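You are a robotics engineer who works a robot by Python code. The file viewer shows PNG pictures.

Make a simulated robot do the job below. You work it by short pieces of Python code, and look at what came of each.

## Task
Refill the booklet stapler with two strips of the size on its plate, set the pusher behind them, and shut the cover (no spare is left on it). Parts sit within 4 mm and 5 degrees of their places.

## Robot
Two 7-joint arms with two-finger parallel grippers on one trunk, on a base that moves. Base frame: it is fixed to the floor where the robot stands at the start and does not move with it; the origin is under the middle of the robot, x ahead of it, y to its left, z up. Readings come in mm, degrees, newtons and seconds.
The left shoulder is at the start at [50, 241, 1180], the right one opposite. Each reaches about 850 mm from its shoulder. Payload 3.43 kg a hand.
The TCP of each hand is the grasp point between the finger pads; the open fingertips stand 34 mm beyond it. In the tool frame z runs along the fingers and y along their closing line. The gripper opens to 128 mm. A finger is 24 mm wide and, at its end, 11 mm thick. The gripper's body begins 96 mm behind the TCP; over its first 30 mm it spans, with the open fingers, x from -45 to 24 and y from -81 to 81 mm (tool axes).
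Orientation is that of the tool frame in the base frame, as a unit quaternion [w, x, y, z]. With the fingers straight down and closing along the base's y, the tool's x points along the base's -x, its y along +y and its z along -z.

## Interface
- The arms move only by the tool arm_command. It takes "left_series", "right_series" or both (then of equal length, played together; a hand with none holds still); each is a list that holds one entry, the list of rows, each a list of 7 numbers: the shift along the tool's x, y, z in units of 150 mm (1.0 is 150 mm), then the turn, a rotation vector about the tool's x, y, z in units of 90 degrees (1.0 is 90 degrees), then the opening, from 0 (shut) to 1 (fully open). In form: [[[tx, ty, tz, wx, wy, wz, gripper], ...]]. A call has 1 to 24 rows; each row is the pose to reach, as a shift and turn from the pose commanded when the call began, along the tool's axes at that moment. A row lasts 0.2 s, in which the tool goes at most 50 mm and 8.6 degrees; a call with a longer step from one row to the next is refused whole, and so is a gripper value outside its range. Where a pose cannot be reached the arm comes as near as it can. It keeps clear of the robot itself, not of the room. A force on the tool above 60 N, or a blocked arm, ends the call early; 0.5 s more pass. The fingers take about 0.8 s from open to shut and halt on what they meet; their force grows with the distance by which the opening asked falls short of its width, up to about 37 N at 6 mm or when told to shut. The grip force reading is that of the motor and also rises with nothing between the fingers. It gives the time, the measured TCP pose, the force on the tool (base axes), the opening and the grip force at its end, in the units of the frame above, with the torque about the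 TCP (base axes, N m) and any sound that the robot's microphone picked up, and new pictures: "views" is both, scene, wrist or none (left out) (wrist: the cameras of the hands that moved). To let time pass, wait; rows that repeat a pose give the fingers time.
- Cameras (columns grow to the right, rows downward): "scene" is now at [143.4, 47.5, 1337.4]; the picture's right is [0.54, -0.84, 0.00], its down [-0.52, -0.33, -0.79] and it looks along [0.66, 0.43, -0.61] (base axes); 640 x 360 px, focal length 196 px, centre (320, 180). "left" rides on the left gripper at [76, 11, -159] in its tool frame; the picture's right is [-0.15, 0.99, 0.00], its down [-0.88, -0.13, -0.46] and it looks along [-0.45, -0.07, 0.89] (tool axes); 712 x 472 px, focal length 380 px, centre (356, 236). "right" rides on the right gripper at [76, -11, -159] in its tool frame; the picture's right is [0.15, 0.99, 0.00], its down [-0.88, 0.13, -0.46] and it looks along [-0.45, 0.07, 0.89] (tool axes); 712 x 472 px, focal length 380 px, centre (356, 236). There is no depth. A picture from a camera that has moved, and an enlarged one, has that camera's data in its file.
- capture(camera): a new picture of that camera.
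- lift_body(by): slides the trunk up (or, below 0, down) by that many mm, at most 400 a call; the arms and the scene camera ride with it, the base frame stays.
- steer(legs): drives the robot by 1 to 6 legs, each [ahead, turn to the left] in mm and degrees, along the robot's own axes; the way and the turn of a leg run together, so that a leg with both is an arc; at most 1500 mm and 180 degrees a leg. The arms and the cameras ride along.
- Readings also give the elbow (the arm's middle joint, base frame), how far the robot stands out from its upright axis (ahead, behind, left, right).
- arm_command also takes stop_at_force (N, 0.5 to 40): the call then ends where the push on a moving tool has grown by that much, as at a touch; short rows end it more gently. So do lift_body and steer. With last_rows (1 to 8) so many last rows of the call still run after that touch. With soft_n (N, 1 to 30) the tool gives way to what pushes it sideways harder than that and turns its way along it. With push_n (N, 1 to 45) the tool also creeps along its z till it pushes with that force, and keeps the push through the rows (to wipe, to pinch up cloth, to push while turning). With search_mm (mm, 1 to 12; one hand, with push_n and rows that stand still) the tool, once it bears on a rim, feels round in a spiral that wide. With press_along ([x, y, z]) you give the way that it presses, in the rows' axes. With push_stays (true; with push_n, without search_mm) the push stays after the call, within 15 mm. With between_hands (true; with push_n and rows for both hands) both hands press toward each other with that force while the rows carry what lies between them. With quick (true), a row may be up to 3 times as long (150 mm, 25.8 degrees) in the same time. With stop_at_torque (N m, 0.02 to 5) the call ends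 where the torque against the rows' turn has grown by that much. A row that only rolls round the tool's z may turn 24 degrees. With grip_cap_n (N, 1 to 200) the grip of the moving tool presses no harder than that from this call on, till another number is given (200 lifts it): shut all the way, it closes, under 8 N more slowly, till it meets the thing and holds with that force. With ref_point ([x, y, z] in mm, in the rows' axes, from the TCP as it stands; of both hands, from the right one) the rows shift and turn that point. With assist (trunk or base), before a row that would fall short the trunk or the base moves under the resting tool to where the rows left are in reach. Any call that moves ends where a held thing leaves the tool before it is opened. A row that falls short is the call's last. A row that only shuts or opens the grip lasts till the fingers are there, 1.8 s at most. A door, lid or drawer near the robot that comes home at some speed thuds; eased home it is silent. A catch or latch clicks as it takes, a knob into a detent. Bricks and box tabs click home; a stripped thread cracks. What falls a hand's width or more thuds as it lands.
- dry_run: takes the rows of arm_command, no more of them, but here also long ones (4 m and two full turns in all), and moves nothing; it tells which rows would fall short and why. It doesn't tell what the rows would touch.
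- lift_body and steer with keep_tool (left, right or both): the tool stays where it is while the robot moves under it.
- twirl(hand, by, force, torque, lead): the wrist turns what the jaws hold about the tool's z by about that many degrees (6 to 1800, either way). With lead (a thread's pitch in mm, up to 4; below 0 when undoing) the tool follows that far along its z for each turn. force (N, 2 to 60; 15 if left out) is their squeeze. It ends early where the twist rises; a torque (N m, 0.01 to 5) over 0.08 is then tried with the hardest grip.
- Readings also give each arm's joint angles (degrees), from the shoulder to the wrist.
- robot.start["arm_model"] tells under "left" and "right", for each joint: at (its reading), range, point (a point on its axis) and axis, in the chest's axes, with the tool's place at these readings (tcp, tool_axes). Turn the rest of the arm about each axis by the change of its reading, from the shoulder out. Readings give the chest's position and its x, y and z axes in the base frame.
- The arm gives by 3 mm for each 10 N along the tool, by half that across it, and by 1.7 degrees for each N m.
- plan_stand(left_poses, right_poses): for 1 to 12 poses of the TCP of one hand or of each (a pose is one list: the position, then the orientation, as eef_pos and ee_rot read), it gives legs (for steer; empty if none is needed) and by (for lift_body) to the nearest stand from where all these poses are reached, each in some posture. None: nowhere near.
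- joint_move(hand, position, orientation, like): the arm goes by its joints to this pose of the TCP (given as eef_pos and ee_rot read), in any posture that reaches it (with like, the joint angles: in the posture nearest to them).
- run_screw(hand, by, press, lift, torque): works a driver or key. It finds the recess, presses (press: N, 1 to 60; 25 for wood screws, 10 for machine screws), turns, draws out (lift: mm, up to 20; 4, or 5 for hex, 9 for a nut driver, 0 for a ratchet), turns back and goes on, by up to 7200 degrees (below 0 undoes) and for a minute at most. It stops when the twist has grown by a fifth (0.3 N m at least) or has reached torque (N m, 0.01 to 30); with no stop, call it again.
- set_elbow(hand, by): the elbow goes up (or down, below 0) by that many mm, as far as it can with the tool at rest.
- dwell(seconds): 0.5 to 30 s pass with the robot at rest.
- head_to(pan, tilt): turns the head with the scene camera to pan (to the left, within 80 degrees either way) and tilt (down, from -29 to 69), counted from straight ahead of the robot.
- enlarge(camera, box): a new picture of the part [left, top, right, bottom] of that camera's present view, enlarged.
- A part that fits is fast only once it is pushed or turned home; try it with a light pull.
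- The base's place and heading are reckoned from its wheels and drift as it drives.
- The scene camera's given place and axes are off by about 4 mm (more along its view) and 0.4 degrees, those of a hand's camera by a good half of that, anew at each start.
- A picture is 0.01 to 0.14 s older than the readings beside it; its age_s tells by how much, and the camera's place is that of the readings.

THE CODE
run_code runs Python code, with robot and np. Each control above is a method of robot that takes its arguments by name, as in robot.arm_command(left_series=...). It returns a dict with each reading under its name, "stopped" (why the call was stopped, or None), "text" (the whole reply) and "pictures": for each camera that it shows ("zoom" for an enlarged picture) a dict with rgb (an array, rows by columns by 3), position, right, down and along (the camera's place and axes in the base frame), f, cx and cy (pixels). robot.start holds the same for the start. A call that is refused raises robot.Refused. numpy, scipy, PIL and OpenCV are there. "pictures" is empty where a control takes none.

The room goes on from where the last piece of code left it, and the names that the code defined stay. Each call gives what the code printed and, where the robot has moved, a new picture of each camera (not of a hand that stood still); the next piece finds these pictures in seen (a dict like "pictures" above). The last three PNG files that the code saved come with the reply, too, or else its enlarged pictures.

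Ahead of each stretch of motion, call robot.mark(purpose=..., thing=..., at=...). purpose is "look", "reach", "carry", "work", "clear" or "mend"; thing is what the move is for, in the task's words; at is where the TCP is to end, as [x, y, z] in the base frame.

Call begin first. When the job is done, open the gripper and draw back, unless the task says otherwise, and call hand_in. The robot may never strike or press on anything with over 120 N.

Request:
begin()

```text
The code runs in /workdir/runs/start0.
clock: 0.0
left_eef_pos: [341.5, 451.4, 1059.8]
left_ee_rot: [0.0, 0.001, 1.0, 0.0]
left_force: [-0.7, 0.3, 0.0]
left_ft_torque: [-0.03, 0.03, 0.0]
left_grip_width: 128.1
left_grip_force: 0.1
left_joint angles: [8.9, 102.5, 4.3, 111.0, 106.4, -97.7, 21.7]
left_elbow: [60.2, 545.2, 1249.4]
right_eef_pos: [372.4, 17.6, 1139.1]
right_ee_rot: [0.0, 0.0, 1.0, 0.0]
right_force: [-0.1, 0.0, -0.7]
right_ft_torque: [0.03, 0.02, 0.0]
right_grip_width: 127.9
right_grip_force: 0.0
right_joint angles: [112.0, 9.4, -79.2, 91.1, -67.4, 103.1, -93.7]
right_elbow: [335.0, -271.4, 1298.2]
trunk travel left (down, up): [-351.0, 50.0]
robot x, y, heading: [0.3, 1.5, 0.0]
stands out: [417.0, 280.0, 609.0, 329.0]
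chest position: [0.3, 0.2, 1180.8]
chest axes: [[1.0, 0.0, 0.0], [0.0, 1.0, 0.0], [0.0, 0.0, 1.0]]
head pan, tilt: [32.9, 37.9]
at 0 s; pictures: scene, right, left
```

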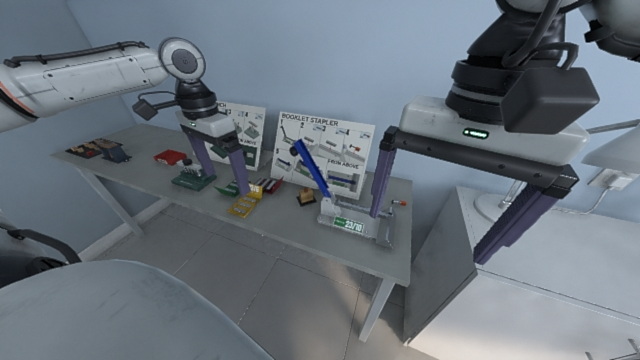

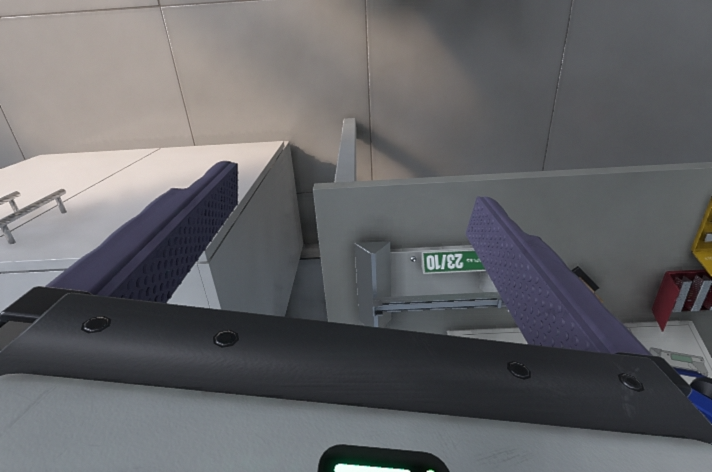

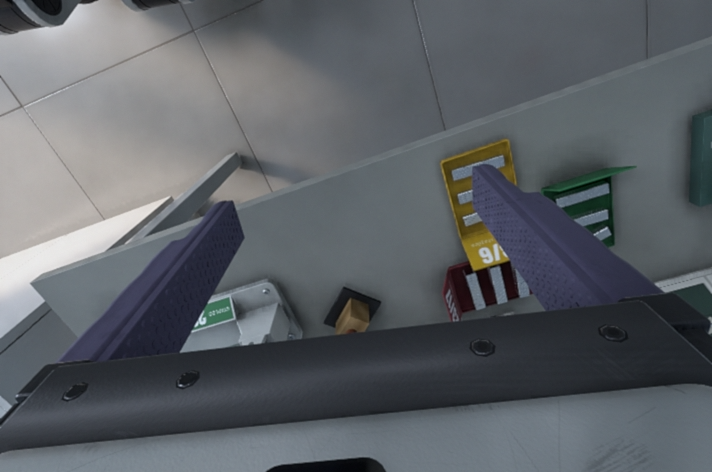

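```python
from PIL import Image
def save(p,name,scale=1):
    im=Image.fromarray(p['rgb'].astype(np.uint8))
    if scale!=1: im=im.resize((int(im.width*scale),int(im.height*scale)),Image.LANCZOS)
    im.save(name)
def zoom(cam,box,name=None):
    r=robot.enlarge(camera=cam,box=box)
    p=r['pictures']['zoom']
    if name: save(p,name)
    return p
z1=zoom('scene',[265,105,385,205],'z1.png')
z2=zoom('scene',[300,170,420,260],'z2.png')
z3=zoom('scene',[200,160,320,230],'z3.png')
print({k:v for k,v in z1.items() if k!='rgb'}, z1['rgb'].shape)
print(robot.start.keys())
print(robot.start['arm_model'])
```

```text
{'position': array([ 143.4,   47.5, 1337.4]), 'right': array([ 0.5428, -0.8398,  0.    ]), 'down': array([-0.5158, -0.3334, -0.7892]), 'along': array([ 0.6628,  0.4284, -0.6142]), 'f': 706.2, 'cx': 302.0, 'cy': 270.0, 'age_s': 0.015} (360, 640, 3)
dict_keys(['stopped', 'text', 'clock', 'left_eef_pos', 'left_ee_rot', 'left_force', 'left_ft_torque', 'left_grip_width', 'left_grip_force', 'left_joint angles', 'left_elbow', 'right_eef_pos', 'right_ee_rot', 'right_force', 'right_ft_torque', 'right_grip_width', 'right_grip_force', 'right_joint angles', 'right_elbow', 'trunk travel left (down, up)', 'robot x, y, heading', 'stands out', 'chest position', 'chest axes', 'head pan, tilt', 'pictures', 'arm_model'])
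{'left': {'at': [8.89, 102.49, 4.27, 111.04, 106.44, -97.71, 21.66], 'range': [[-66.0, 170.0], [-23.0, 147.0], [-147.0, 147.0], [2.0, 144.0], [-164.0, 164.0], [-115.0, 115.0], [-172.0, 172.0]], 'point': [[50.0, 176.8, 0.0], [50.0, 241.2, 0.0], [46.9, 331.9, 19.9], [59.1, 543.5, 70.8], [153.9, 526.5, 89.3], [341.8, 451.9, 116.6], [341.8, 451.9, 61.6]], 'axis': [[0.0, -1.0, 0.0], [0.988, 0.0, 0.1545], [0.0334, -0.9763, -0.2137], [0.224, 0.2157, -0.9504], [-0.9211, 0.3656, -0.1341], [-0.3689, -0.9295, -0.0001], [0.0, 0.0, 1.0]], 'slides': [False, False, False, False, False, False, False], 'tcp': [341.8, 451.9, -119.4], 'tool_axes': [[-1.0, -0.0001, 0.0], [-0.0001, 1.0, 0.0], [0.0, 0.0, -1.0]]}, 'right': {'at': [112.04, 9.42, -79.25, 91.05, -67.41, 103.07, -93.69], 'range': [[-66.0, 170.0], [-23.0, 147.0], [-147.0, 147.0], [2.0, 144.0], [-164.0, 164.0], [-115.0, 115.0], [-172.0, 172.0]], 'point': [[50.0, -176.7, 0.0], [50.0, -241.1, 0.0], [135.0, -256.4, 34.4], [335.0, -272.5, 119.4], [359.3, -182.1, 148.7], [372.0, 16.2, 194.9], [372.0, 16.2, 139.9]], 'axis': [[0.0, -1.0, 0.0], [0.3753, 0.0, -0.9269], [0.9144, -0.1636, 0.3702], [-0.397, -0.184, 0.8992], [0.0622, 0.972, 0.2264], [-0.998, 0.0639, -0.0003], [0.0004, 0.0003, -1.0]], 'slides': [False, False, False, False, False, False, False], 'tcp': [372.1, 16.3, -41.1], 'tool_axes': [[-1.0, -0.0004, -0.0004], [-0.0004, 1.0, 0.0003], [0.0004, 0.0003, -1.0]]}}
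at 0 s; pictures: z1.png, z2.png, z3.png
```

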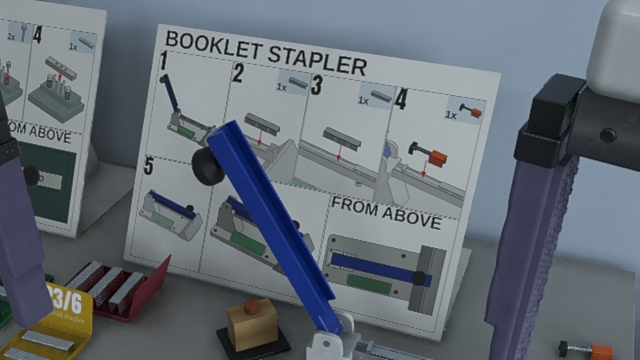

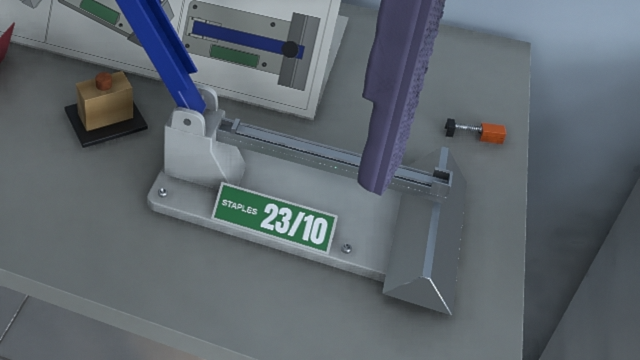

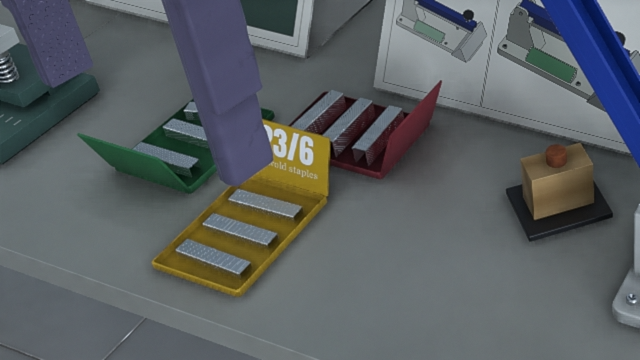

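```python
z1=zoom('scene',[275,115,330,146],None); save(z1,'z1.png',2)
z2=zoom('scene',[320,122,375,170],None); save(z2,'z2.png',2)
z3=zoom('scene',[270,150,370,205],None); save(z3,'z3.png',2)
```

```text
at 0 s; pictures: z1.png, z2.png, z3.png
```

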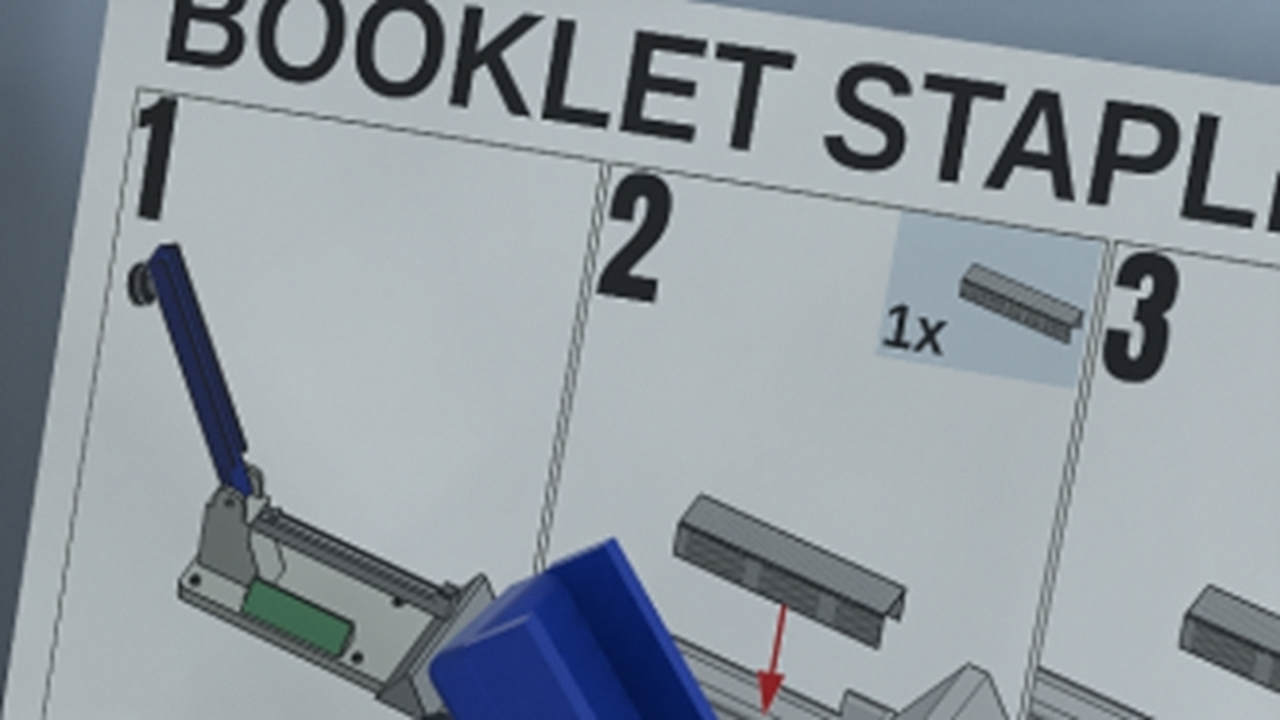

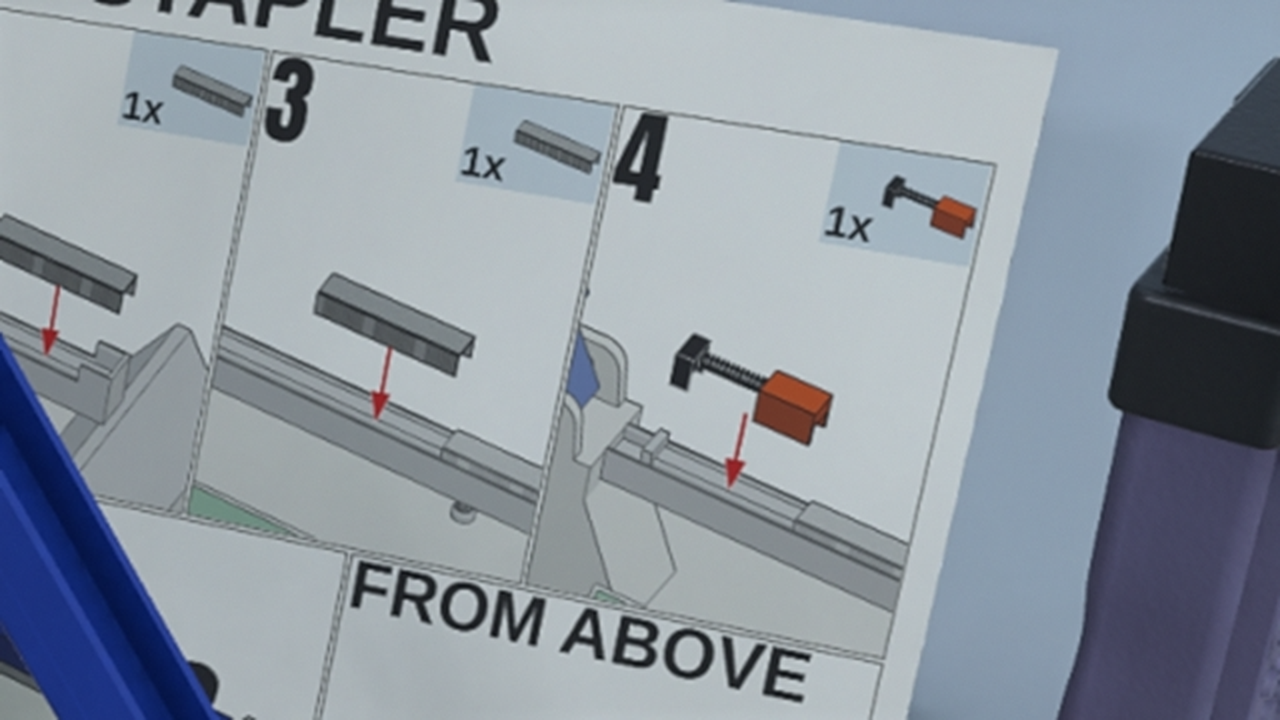

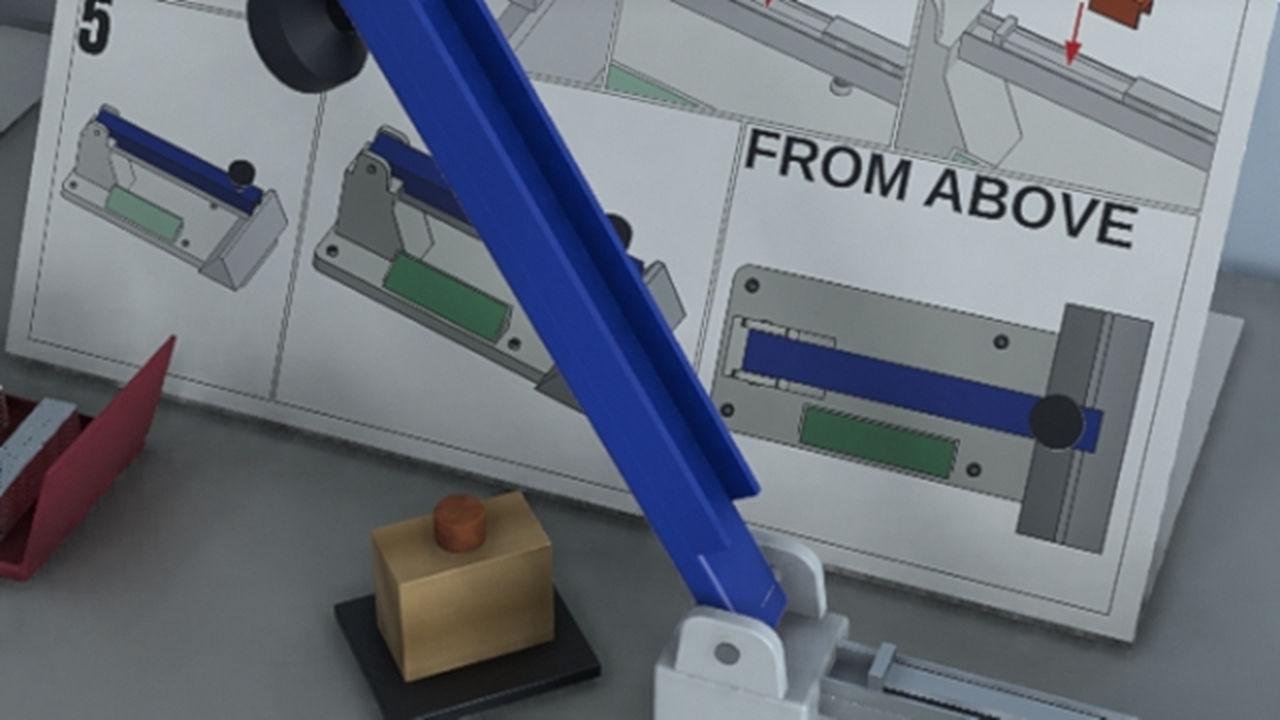

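```python
z1=zoom('left',[420,120,660,330],'z1.png')
z2=zoom('right',[340,225,520,345],'z2.png')
z3=zoom('right',[592,200,712,340],'z3.png')
```

```text
at 0 s; pictures: z1.png, z2.png, z3.png
```

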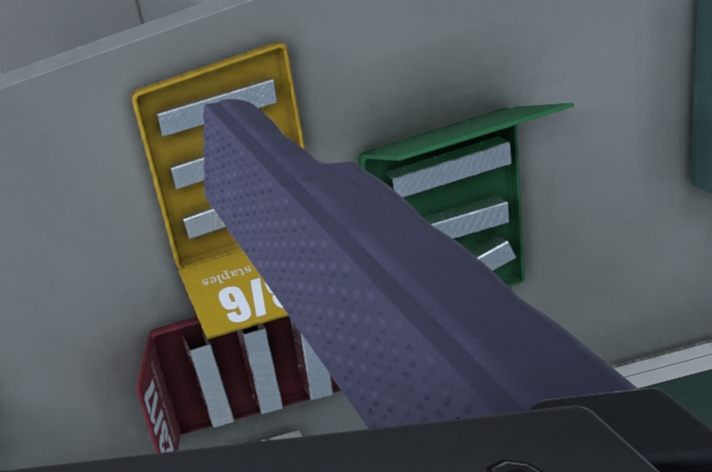

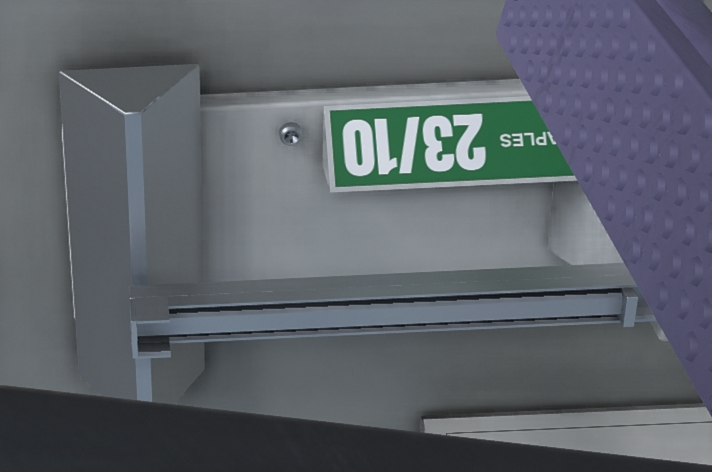

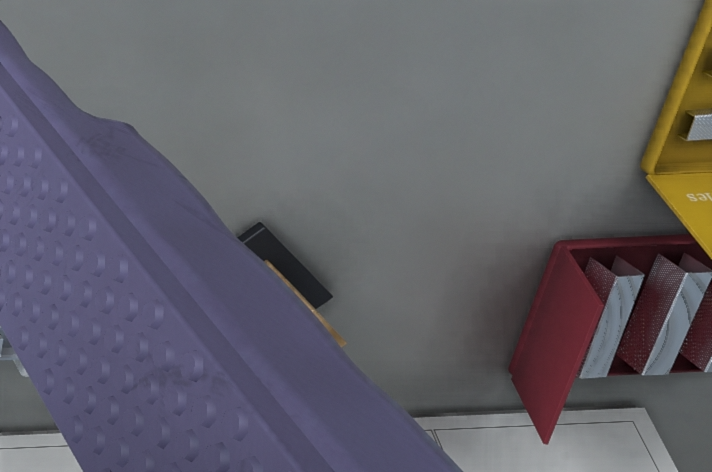

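```python
import cv2, pickle
from scipy.spatial.transform import Rotation as Rot
from scipy.optimize import least_squares
np.set_printoptions(precision=2,suppress=True,linewidth=160)
def ray(p,u,v):
    d=np.array(p['along'])+np.array(p['right'])*(u-p['cx'])/p['f']+np.array(p['down'])*(v-p['cy'])/p['f']
    return np.array(p['position'],float),d/np.linalg.norm(d)
def proj(p,X):
    d=np.array(X,float)-np.array(p['position'])
    z=d@np.array(p['along'])
    return np.stack([p['cx']+p['f']*(d@np.array(p['right']))/z,p['cy']+p['f']*(d@np.array(p['down']))/z],-1)
def onz(p,u,v,z):
    o,d=ray(p,u,v); return o+d*(z-o[2])/d[2]
def tri(*obs):
    A=np.zeros((3,3));b=np.zeros(3)
    for p,u,v in obs:
        o,d=ray(p,u,v);M=np.eye(3)-np.outer(d,d);A+=M;b+=M@o
    X=np.linalg.solve(A,b)
    res=[np.linalg.norm(np.cross(X-ray(p,u,v)[0],ray(p,u,v)[1])) for p,u,v in obs]
    return X,np.round(res,2)
P0=robot.start['pictures']
S_nose=zoom('scene',[355,195,415,255]); save(S_nose,'z1.png',2)
R_nose=zoom('right',[345,235,465,335]); save(R_nose,'z2.png',2)
S_rear=zoom('scene',[315,185,375,240]); save(S_rear,'z3.png',2)
for p in (S_nose,R_nose,S_rear): print(p['f'],p['cx'],p['cy'],p['position'])
print(tri((P0['scene'],408,286),(P0['right'],313,184),(P0['left'],32,284)))
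```

```text
1176.9 -70.0 -90.0 [ 143.4   47.5 1337.4]
1793.7 124.7 4.7 [ 294.4    4.4 1298.6]
1283.9 156.4 -32.7 [ 143.4   47.5 1337.4]
(array([489.76, -26.88, 773.7 ]), array([7.05, 5.69, 8.94]))
at 0 s; pictures: z1.png, z2.png, z3.png
```

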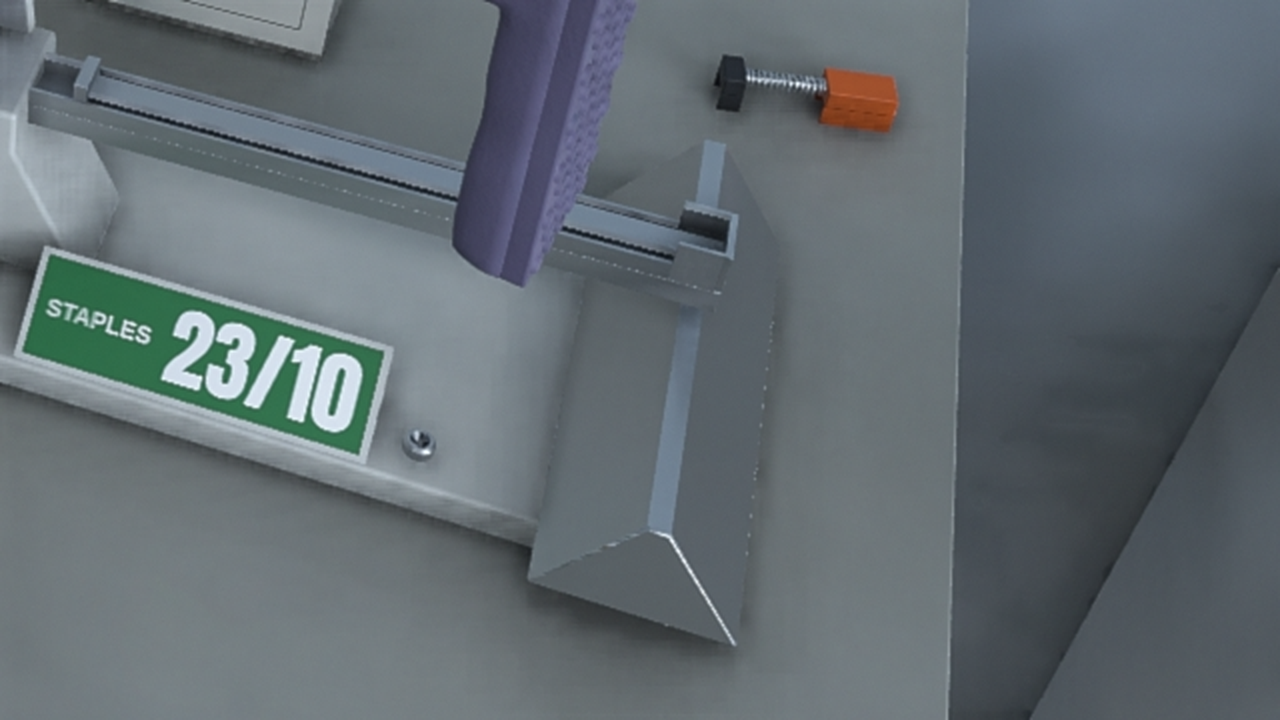

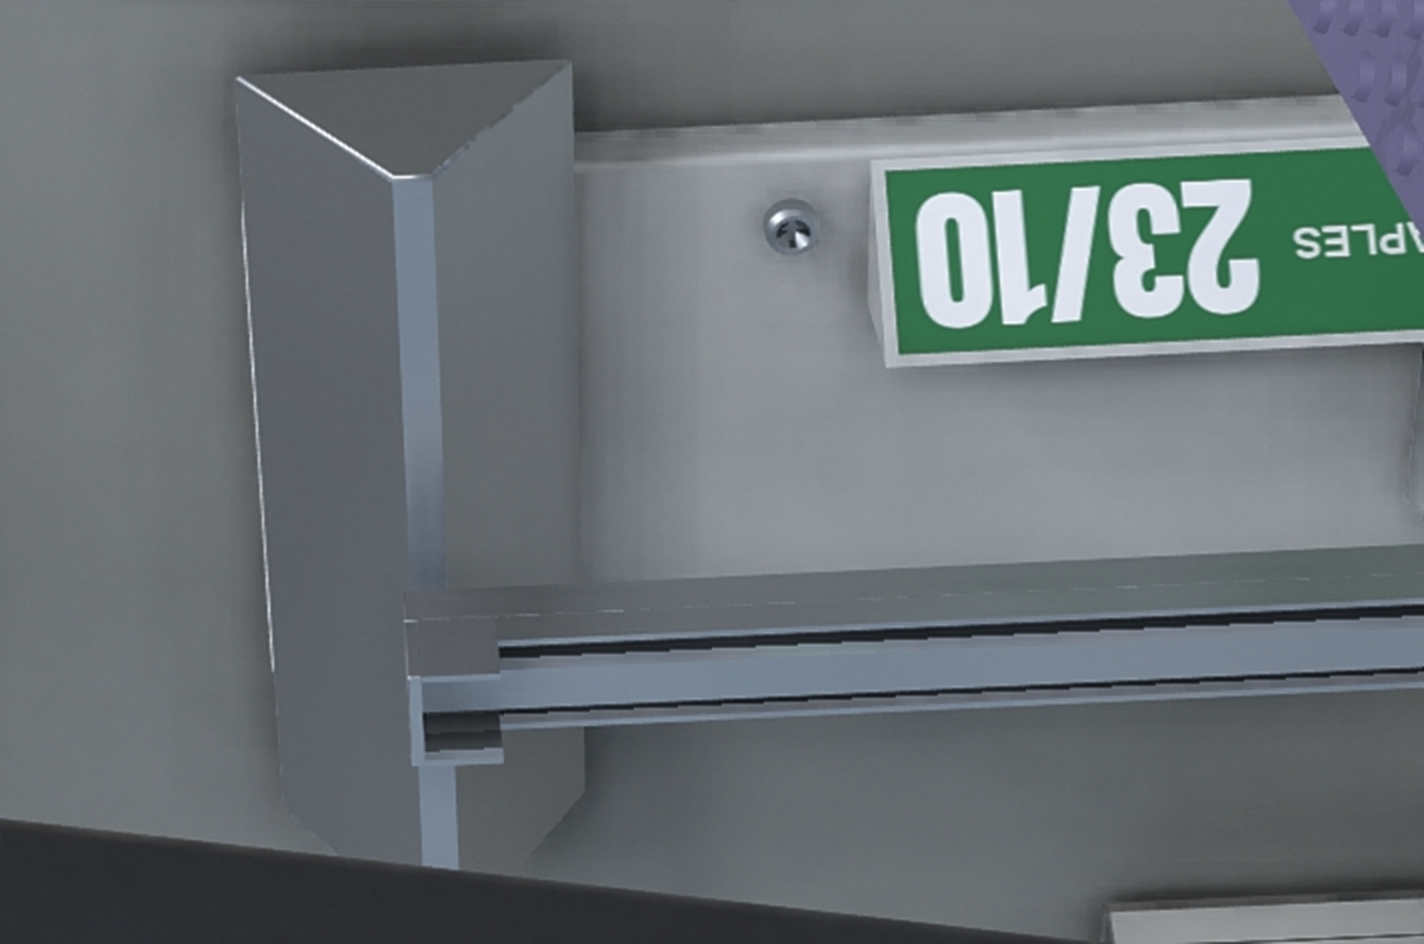

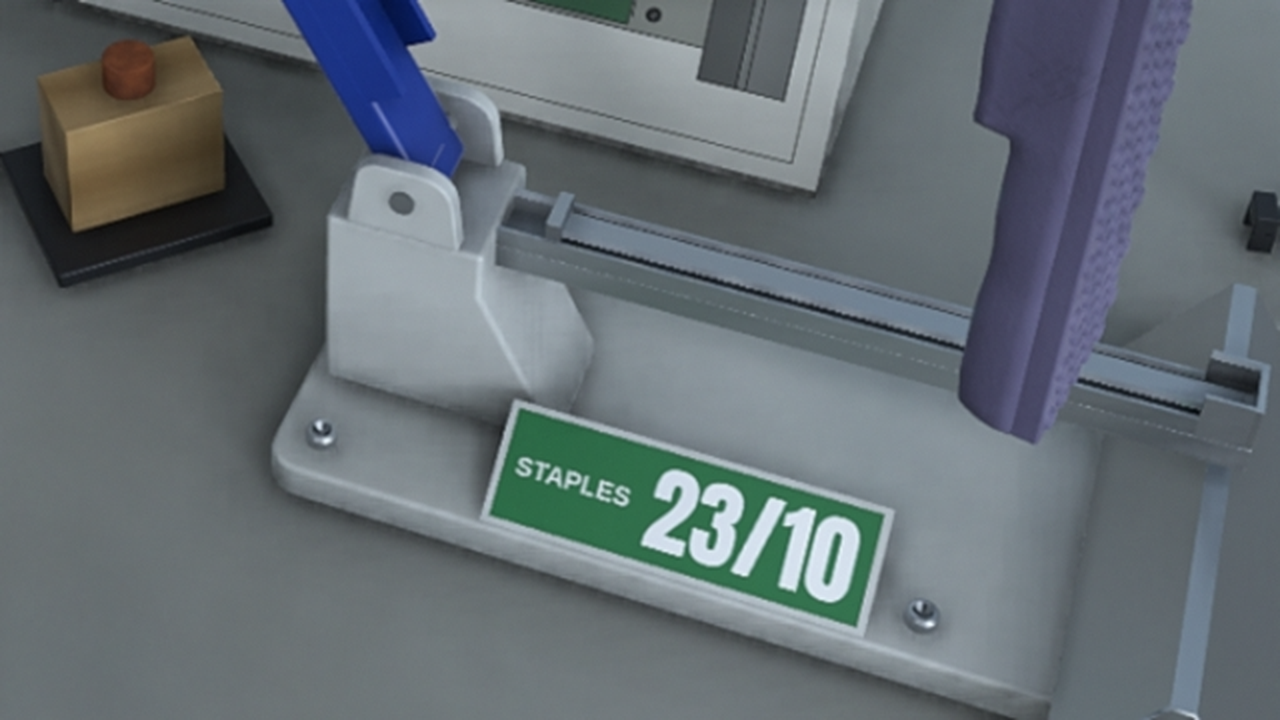

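```python
L_st=zoom('left',[180,270,310,356]); save(L_st,'z1.png',2)
L_box=zoom('left',[525,150,655,260]); save(L_box,'z2.png',2)
S_box=zoom('scene',[210,175,290,220]); save(S_box,'z3.png',2)
```

```text
at 0 s; pictures: z1.png, z2.png, z3.png
```

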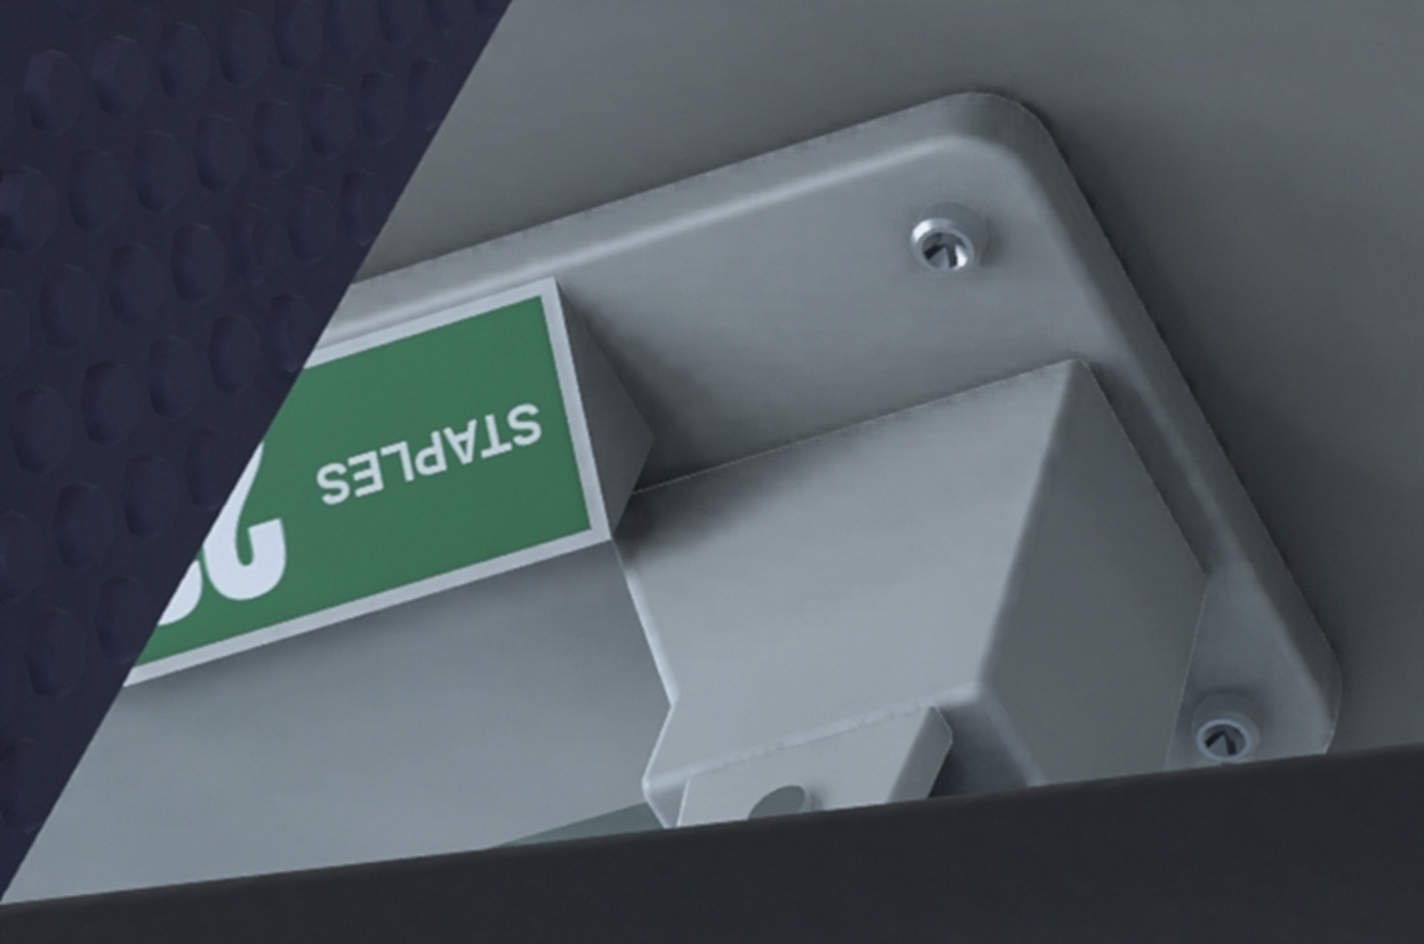

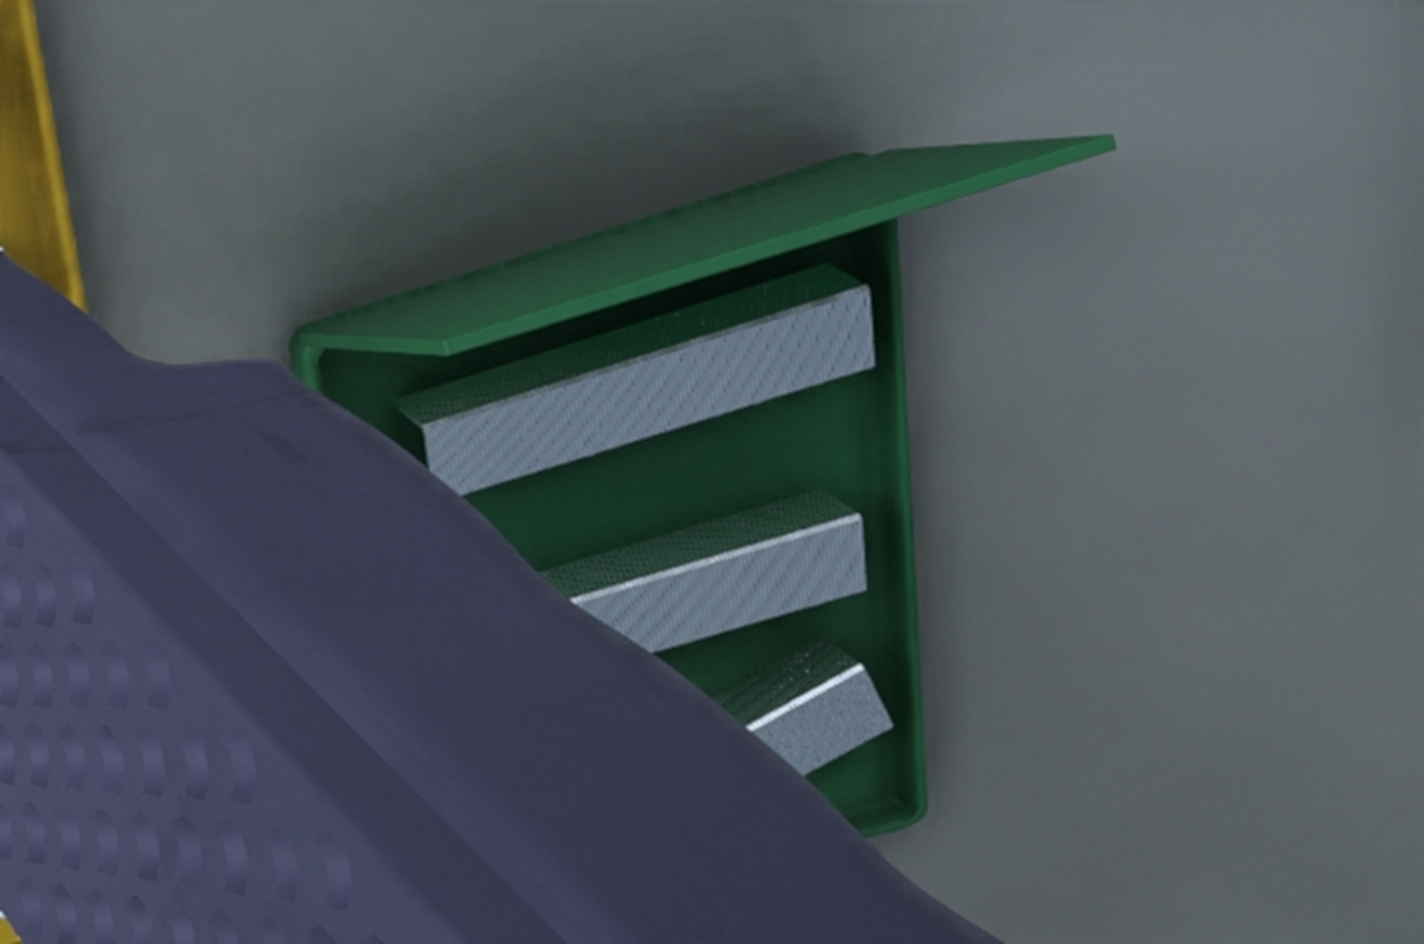

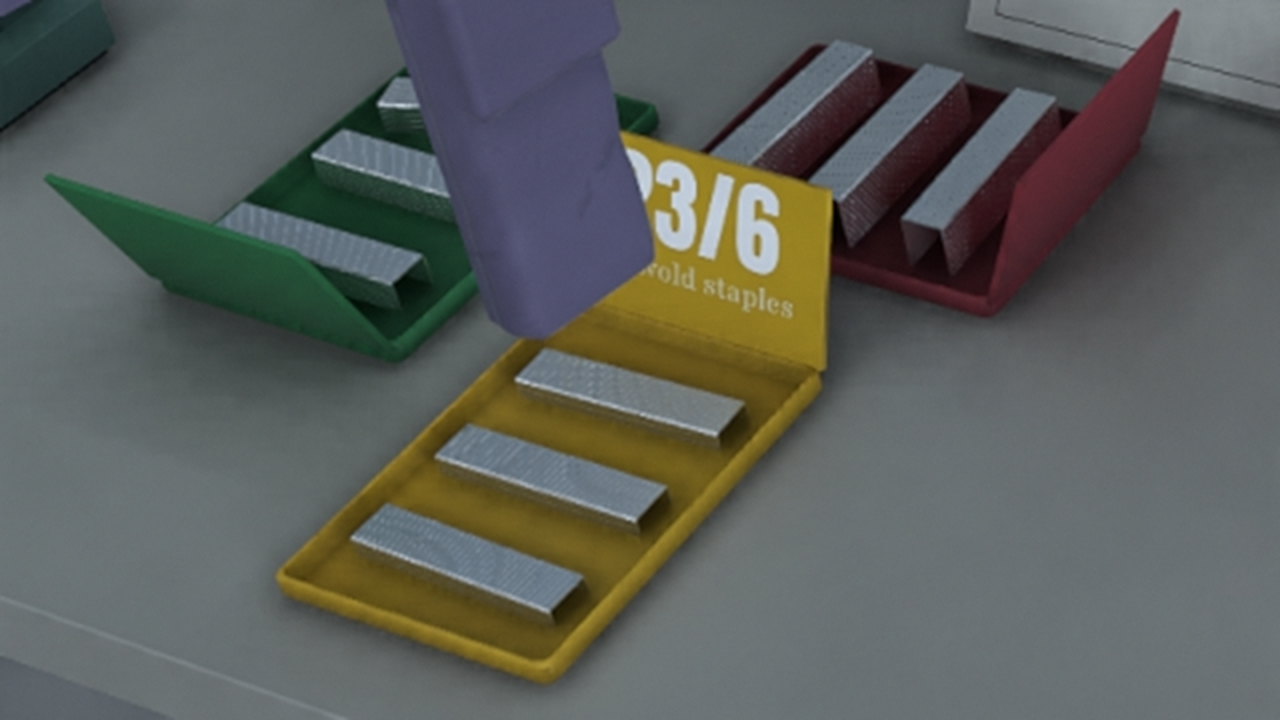

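```python
def T(*obs):  # pixel coords in 2x-saved pictures
    return tri(*[(p,u/2,v/2) for p,u,v in obs])
def Z(p,u,v,z): return onz(p,u/2,v/2,z)
print('rear screw',T((S_rear,321,429),(L_st,943,250)))
print('plate rear low',T((S_rear,481,518),(L_st,554,278)))
print('plate rear up',T((S_rear,515,399),(L_st,611,539)))
print('hinge pin',T((S_rear,401,203),(L_st,778,804)))
print('front screw',T((S_nose,420,440),(R_nose,793,233)))
print('saddle top',T((S_nose,660,533),(R_nose,413,179)))
print('saddle low out',T((S_nose,735,645),(R_nose,238,77)))
print('nose far top',T((S_nose,738,214),(R_nose,413,766)))
print('green flap corner far',T((S_box,48,177),(L_box,1114,140)))
print('green flap corner near',T((S_box,298,253),(L_box,447,347)))
print('g strip2 corner',T((S_box,312,156),(L_box,860,515)))
print('g strip2 corner b',T((S_box,343,129),(L_box,866,590)))
print('g strip1 corner b',T((S_box,243,202),(L_box,876,365)))
print('g strip3 corner',T((S_box,378,106),(L_box,861,665)))
```

```text
rear screw (array([542.82, 301.77, 799.43]), array([2.05, 2.05]))
plate rear low (array([542.92, 251.18, 795.14]), array([1.92, 1.92]))
plate rear up (array([568.83, 256.46, 814.64]), array([2.01, 2.01]))
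hinge pin (array([565.94, 292.44, 870.33]), array([1.36, 1.36]))
front screw (array([587.3 , 141.02, 779.42]), array([2.19, 2.19]))
saddle top (array([567.9 ,  71.54, 811.92]), array([1.97, 1.97]))
saddle low out (array([572.99,  44.88, 776.32]), array([2.38, 2.38]))
nose far top (array([655.84,  84.94, 845.06]), array([1.92, 1.92]))
green flap corner far (array([420.65, 737.17, 834.87]), array([1.13, 1.13]))
green flap corner near (array([435.87, 659.33, 835.39]), array([1.14, 1.14]))
g strip2 corner (array([487.73, 739.95, 794.95]), array([1.58, 1.58]))
g strip2 corner b (array([499.65, 742.25, 795.38]), array([1.57, 1.57]))
g strip1 corner b (array([464.98, 738.78, 794.94]), array([1.44, 1.44]))
g strip3 corner (array([512.24, 743.88, 794.53]), array([1.65, 1.65]))
at 0 s; pictures: none, as the robot has not moved
```

```python
print('S letter',T((S_rear,622,496),(L_st,335,483),(R_nose,1307,243)))
print('S letter LR',T((L_st,335,483),(R_nose,1307,243)))
zt=783
print('pusher black',Z(S_nose,730,108,zt),'orange front',Z(S_nose,890,132,zt),'orange rear',Z(S_nose,822,126,zt))
print('table corner',onz(P0['scene'],408,286,zt),onz(P0['right'],313,184,zt))
print('table edge',Z(S_box,0,597,zt),Z(S_box,345,717,zt))
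print('table far corner',onz(P0['scene'],412,180,zt),onz(P0['scene'],50,153,zt))
print('placard low right',Z(S_rear,817,192,zt))
print('saddle low out',Z(R_nose,238,77,zt),Z(S_nose,735,645,zt))
for z in (845,850,855,860):
    print(z,'rail front',Z(R_nose,424,697,z),'rail',Z(R_nose,1423,645,z),'rear post',Z(S_rear,561,210,z),'nose far top',Z(S_nose,738,214,z),Z(R_nose,413,766,z))
S_cov=zoom('scene',[280,130,350,205]); save(S_cov,'z1.png',2)
S_push=zoom('scene',[375,188,425,218]); save(S_push,'z2.png',2)
R_cov=zoom('right',[620,330,712,440]); save(R_cov,'z3.png',1)
```

```text
S letter (array([564.46, 218.29, 801.47]), array([3.07, 2.55, 2.67]))
S letter LR (array([566.17, 216.65, 800.26]), array([1.88, 1.88]))
pusher black [767.65 107.72 783.  ] orange front [785.07  60.39 783.  ] orange rear [775.75  79.85 783.  ]
table corner [477.77 -20.91 783.  ] [482.55 -30.59 783.  ]
table edge [347.09 676.56 783.  ] [367.75 576.83 783.  ]
table far corner [971.41  78.74 783.  ] [ 128.94 1834.81  783.  ]
placard low right [717.28 231.48 783.  ]
saddle low out [568.47  42.15 783.  ] [568.96  47.1  783.  ]
845 rail front [640.89  82.61 845.  ] rail [607.95 235.23 845.  ] rear post [608.39 266.96 845.  ] nose far top [657.33  86.65 845.  ] [654.65  83.18 845.  ]
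850 rail front [637.07  81.75 850.  ] rail [604.5  232.68 850.  ] rear post [603.67 264.73 850.  ] nose far top [652.11  86.25 850.  ] [650.68  82.31 850.  ]
855 rail front [633.25  80.89 855.  ] rail [601.04 230.14 855.  ] rear post [598.95 262.5  855.  ] nose far top [646.89  85.85 855.  ] [646.71  81.44 855.  ]
860 rail front [629.43  80.03 860.  ] rail [597.58 227.59 860.  ] rear post [594.23 260.27 860.  ] nose far top [641.67  85.46 860.  ] [642.74  80.58 860.  ]
at 0 s; pictures: z1.png, z2.png, z3.png
```

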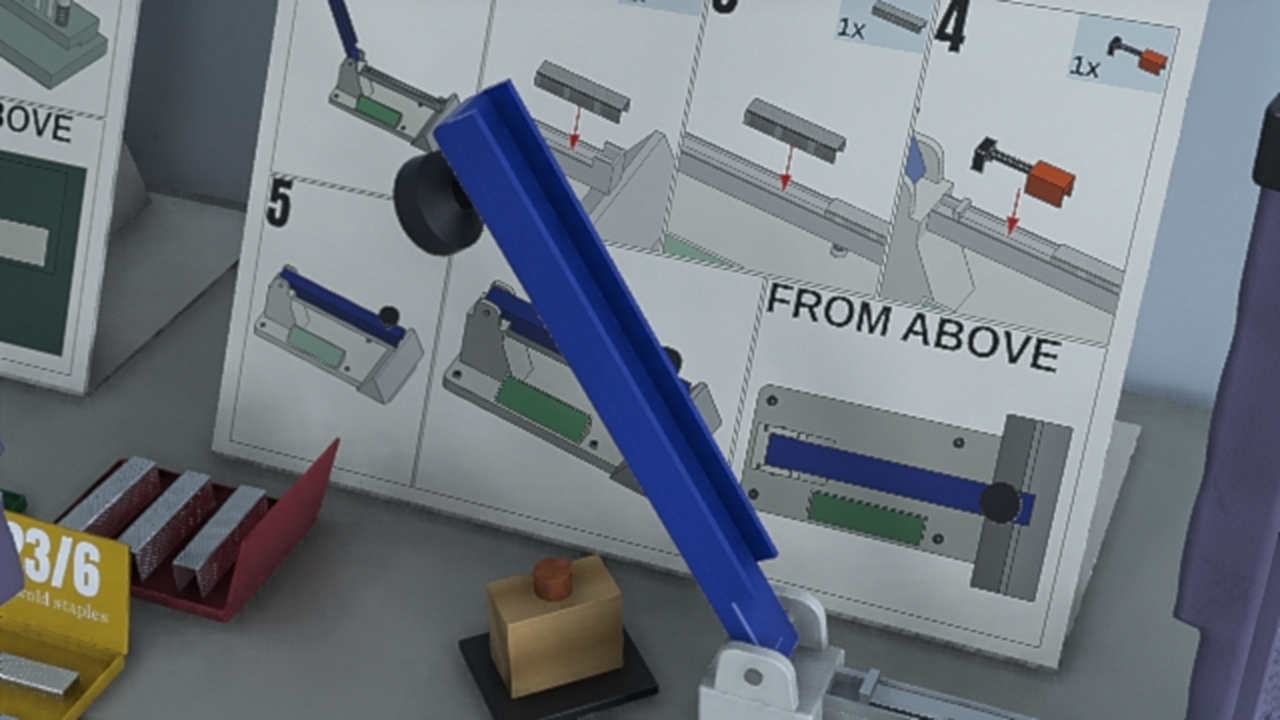

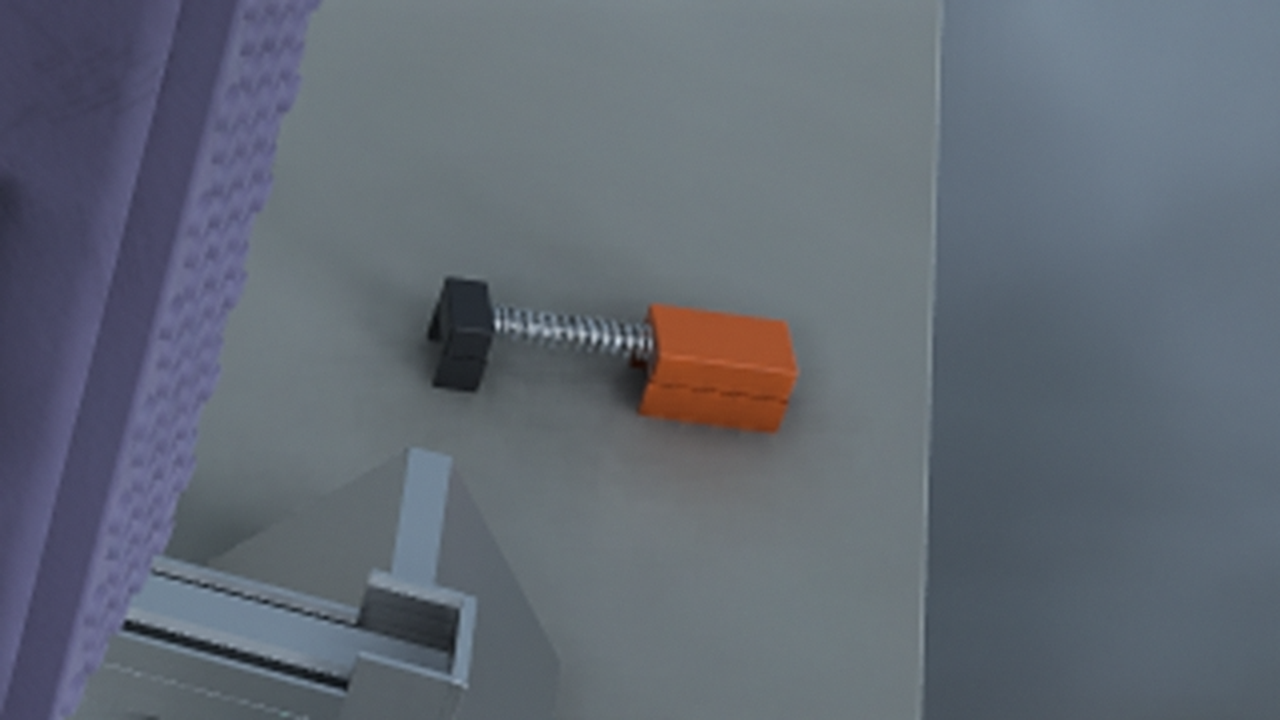

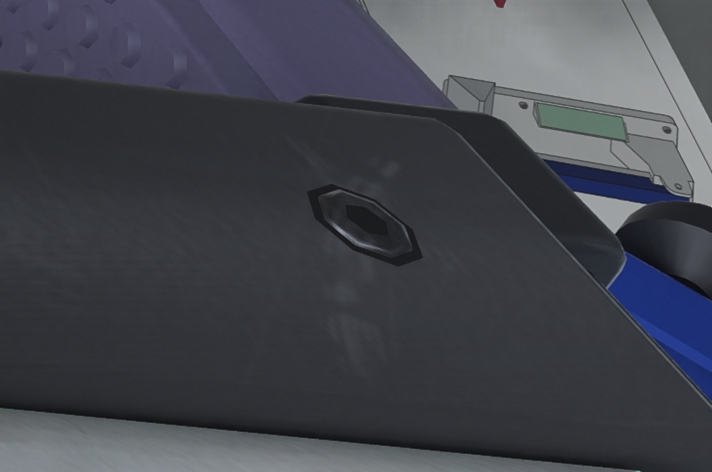

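```python
def onplane(p,u,v,P,n):
    o,d=ray(p,u,v); return o+d*((np.array(P)-o)@n)/(d@n)
a=np.radians(12.2); nrm=np.array([np.cos(a),np.sin(a),0]); ax=np.array([np.sin(a),-np.cos(a),0])
Pc=np.array([604,250,850.])
for nm,(u,v),off in [('tip near edge',(478,112),-12),('tip near top',(435,132),-12),('tip far edge',(510,80),12),('knob',(437,203),0),('pin',(753,677),-22)]:
    X=onplane(S_cov,u/2,v/2,Pc+off*nrm,nrm); print(nm,X,(X-Pc)@ax)
def Rdown(yaw):  # tool x at azimuth yaw (deg), z straight down
    c,s=np.cos(np.radians(yaw)),np.sin(np.radians(yaw))
    return np.array([[c,s,0],[s,-c,0],[0,0,-1.]]).T
def quat(R):
    q=Rot.from_matrix(R).as_quat(); return [q[3],q[0],q[1],q[2]]
def Rq(q): return Rot.from_quat([q[1],q[2],q[3],q[0]]).as_matrix()
AM=robot.start['arm_model']
def fk(hand,q):
    m=AM[hand]; R=np.eye(3);t=np.zeros(3);pts=[]
    for i in range(7):
        p=np.array(m['point'][i]);axs=np.array(m['axis'][i]);axs/=np.linalg.norm(axs)
        pts.append(R@p+t)
        Ri=Rot.from_rotvec(axs*np.radians(q[i]-m['at'][i])).as_matrix()
        t=R@(p-Ri@p)+t;R=R@Ri
    return R@np.array(m['tcp'])+t,R@np.array(m['tool_axes']).T,pts
def ik(hand,P,R,base,q0):
    x,y,h,z=base; Rb=Rot.from_euler('z',h,degrees=True).as_matrix()
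    Pl=Rb.T@(np.array(P)-[x,y,z]);Rl=Rb.T@R
    rg=np.array(AM[hand]['range'])
    def f(q):
        p,r,_=fk(hand,q)
        return np.r_[p-Pl,300*Rot.from_matrix(r@Rl.T).as_rotvec(),0.01*(q-q0)]
    s=least_squares(f,np.clip(q0,rg[:,0]+1,rg[:,1]-1),bounds=(rg[:,0],rg[:,1]))
    return s.x,np.linalg.norm(s.fun[:6]),Rb@fk(hand,s.x)[2][3]+[x,y,z]
LP=[([490,712,825],-78),([460,710,825],-78),([632,110,885],-78),([620,168,885],-78),([785,72,825],-70),([610,215,890],-78)]
print(robot.plan_stand(left_poses=[list(p)+quat(Rdown(y)) for p,y in LP])['text'])
print(robot.plan_stand(left_poses=[list(p)+quat(Rdown(y)) for p,y in LP[:4]],right_poses=[list(p)+quat(Rdown(y)) for p,y in LP[4:]])['text'])
for base in [(150,15,11,1130),(200,20,11,1100),(200,0,0,1100),(220,30,12,1100)]:
    print(base)
    q=np.array(AM['left']['at'])
    for p,y in LP:
        q,e,el=ik('left',p,Rdown(y),base,q); print(' L',p,q.round(0),round(e,1),el.round(0))
    q=np.array(AM['right']['at'])
    for p,y in LP[4:]:
        q,e,el=ik('right',p,Rdown(y),base,q); print(' R',p,q.round(0),round(e,1),el.round(0))
```

```text
tip near edge [ 560.23  395.65 1064.7 ] -151.60583568584627
tip near top [ 556.86  411.27 1054.79] -167.5890114602691
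tip far edge [ 583.67  400.8  1064.74] -151.68514802384024
knob [ 566.81  422.02 1020.89] -175.99539300573315
pin [571.51 296.17 862.09] -51.99333735648497
legs: [[0.0, 33.7], [270.4, 0.0], [0.0, -63.7]]
by: 0.0
legs: None
by: None
(150, 15, 11, 1130)
 L [490, 712, 825] [ 50.  58. -26.  51.  57. -98.  71.] 0.0 [ 244.  542. 1032.]
 L [460, 710, 825] [ 40.  64. -23.  60.  62. -97.  73.] 0.0 [ 206.  551. 1033.]
 L [632, 110, 885] [  64.    1.  -53.   77.   53. -115.  150.] 0.0 [ 434.  305. 1005.]
 L [620, 168, 885] [  64.   11.  -54.   85.   58. -115.  149.] 0.0 [ 420.  359. 1004.]
 L [785, 72, 825] [ 83. -23. -89.   9.  84. -79. 131.] 41.1 [ 450.  177. 1096.]
 L [610, 215, 890] [ 88.  27. -88.  90.  88. -91. 154.] 0.0 [ 408.  438. 1122.]
 R [785, 72, 825] [ 113.    2. -147.   93. -101.   30. -172.] 166.4 [ 532. -158. 1235.]
 R [610, 215, 890] [  99.   -4. -103.   85.  -90.   75. -172.] 94.7 [ 536. -113. 1176.]
(200, 20, 11, 1100)
 L [490, 712, 825] [  36.   69.  -18.   67.   66. -100.   76.] 0.0 [ 233.  564. 1015.]
 L [460, 710, 825] [ 24.  76. -13.  73.  74. -96.  78.] 0.0 [ 196.  570. 1033.]
 L [632, 110, 885] [  70.    7.  -61.   91.   68. -115.  164.] 0.0 [ 487.  344. 1001.]
 L [620, 168, 885] [  69.   18.  -60.   98.   71. -115.  162.] 0.0 [ 467.  397. 1000.]
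 L [785, 72, 825] [ 86. -23. -88.  13.  86. -86. 135.] 3.3 [ 501.  182. 1079.]
 L [610, 215, 890] [ 90.  32. -85. 103.  91. -95. 162.] 0.0 [ 443.  464. 1100.]
 R [785, 72, 825] [ 120.    1. -147.  101.  -96.   29. -172.] 149.3 [ 566. -152. 1241.]
 R [610, 215, 890] [  97.   -4.  -93.   87.  -90.   86. -172.] 68.1 [ 587. -107. 1134.]
(200, 0, 0, 1100)
 L [490, 712, 825] [  4. 104. -35.  67. 116. -68.  69.] 0.0 [ 262.  545. 1163.]
 L [460, 710, 825] [ 10. 109. -48.  73. 123. -63.  67.] 0.0 [ 249.  539. 1189.]
 L [632, 110, 885] [-66. 147.  66. 109. 106. -72. 171.] 18.8 [ 500.  395. 1202.]
 L [620, 168, 885] [-65. 141.  63. 111. 105. -74. 167.] 0.0 [ 481.  423. 1199.]
 L [785, 72, 825] [-66. 147.  55.  96. 108. -55. 163.] 124.4 [ 500.  396. 1199.]
 L [610, 215, 890] [-54. 136.  50. 115. 109. -69. 160.] 0.0 [ 446.  446. 1228.]
 R [785, 72, 825] [ 120.  -14. -147.   93.  -94.   22. -172.] 171.2 [ 516. -154. 1235.]
 R [610, 215, 890] [ 100.  -18.  -96.   80.  -90.   80. -172.] 100.5 [ 534. -125. 1146.]
(220, 30, 12, 1100)
 L [490, 712, 825] [ 30.  71. -16.  73.  70. -99.  79.] 0.0 [ 225.  576. 1020.]
 L [460, 710, 825] [ 15.  80. -11.  78.  80. -92.  80.] 0.0 [ 188.  582. 1052.]
 L [632, 110, 885] [  70.    6.  -62.   94.   69. -115.  168.] 0.0 [ 503.  353. 1001.]
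 L [620, 168, 885] [  69.   17.  -61.  102.   73. -115.  166.] 0.0 [ 482.  406. 1000.]
 L [785, 72, 825] [ 80. -20. -69.  26.  64. -92. 142.] 0.0 [ 520.  215. 1059.]
 L [610, 215, 890] [  71.   26.  -62.  107.   78. -113.  164.] 0.0 [ 461.  451. 1014.]
 R [785, 72, 825] [ 121.    3. -147.  104.  -95.   30. -172.] 138.0 [ 588. -146. 1247.]
 R [610, 215, 890] [  95.   -3.  -91.   89.  -90.   88. -172.] 52.1 [ 613.  -98. 1126.]
at 0 s; pictures: scene
```

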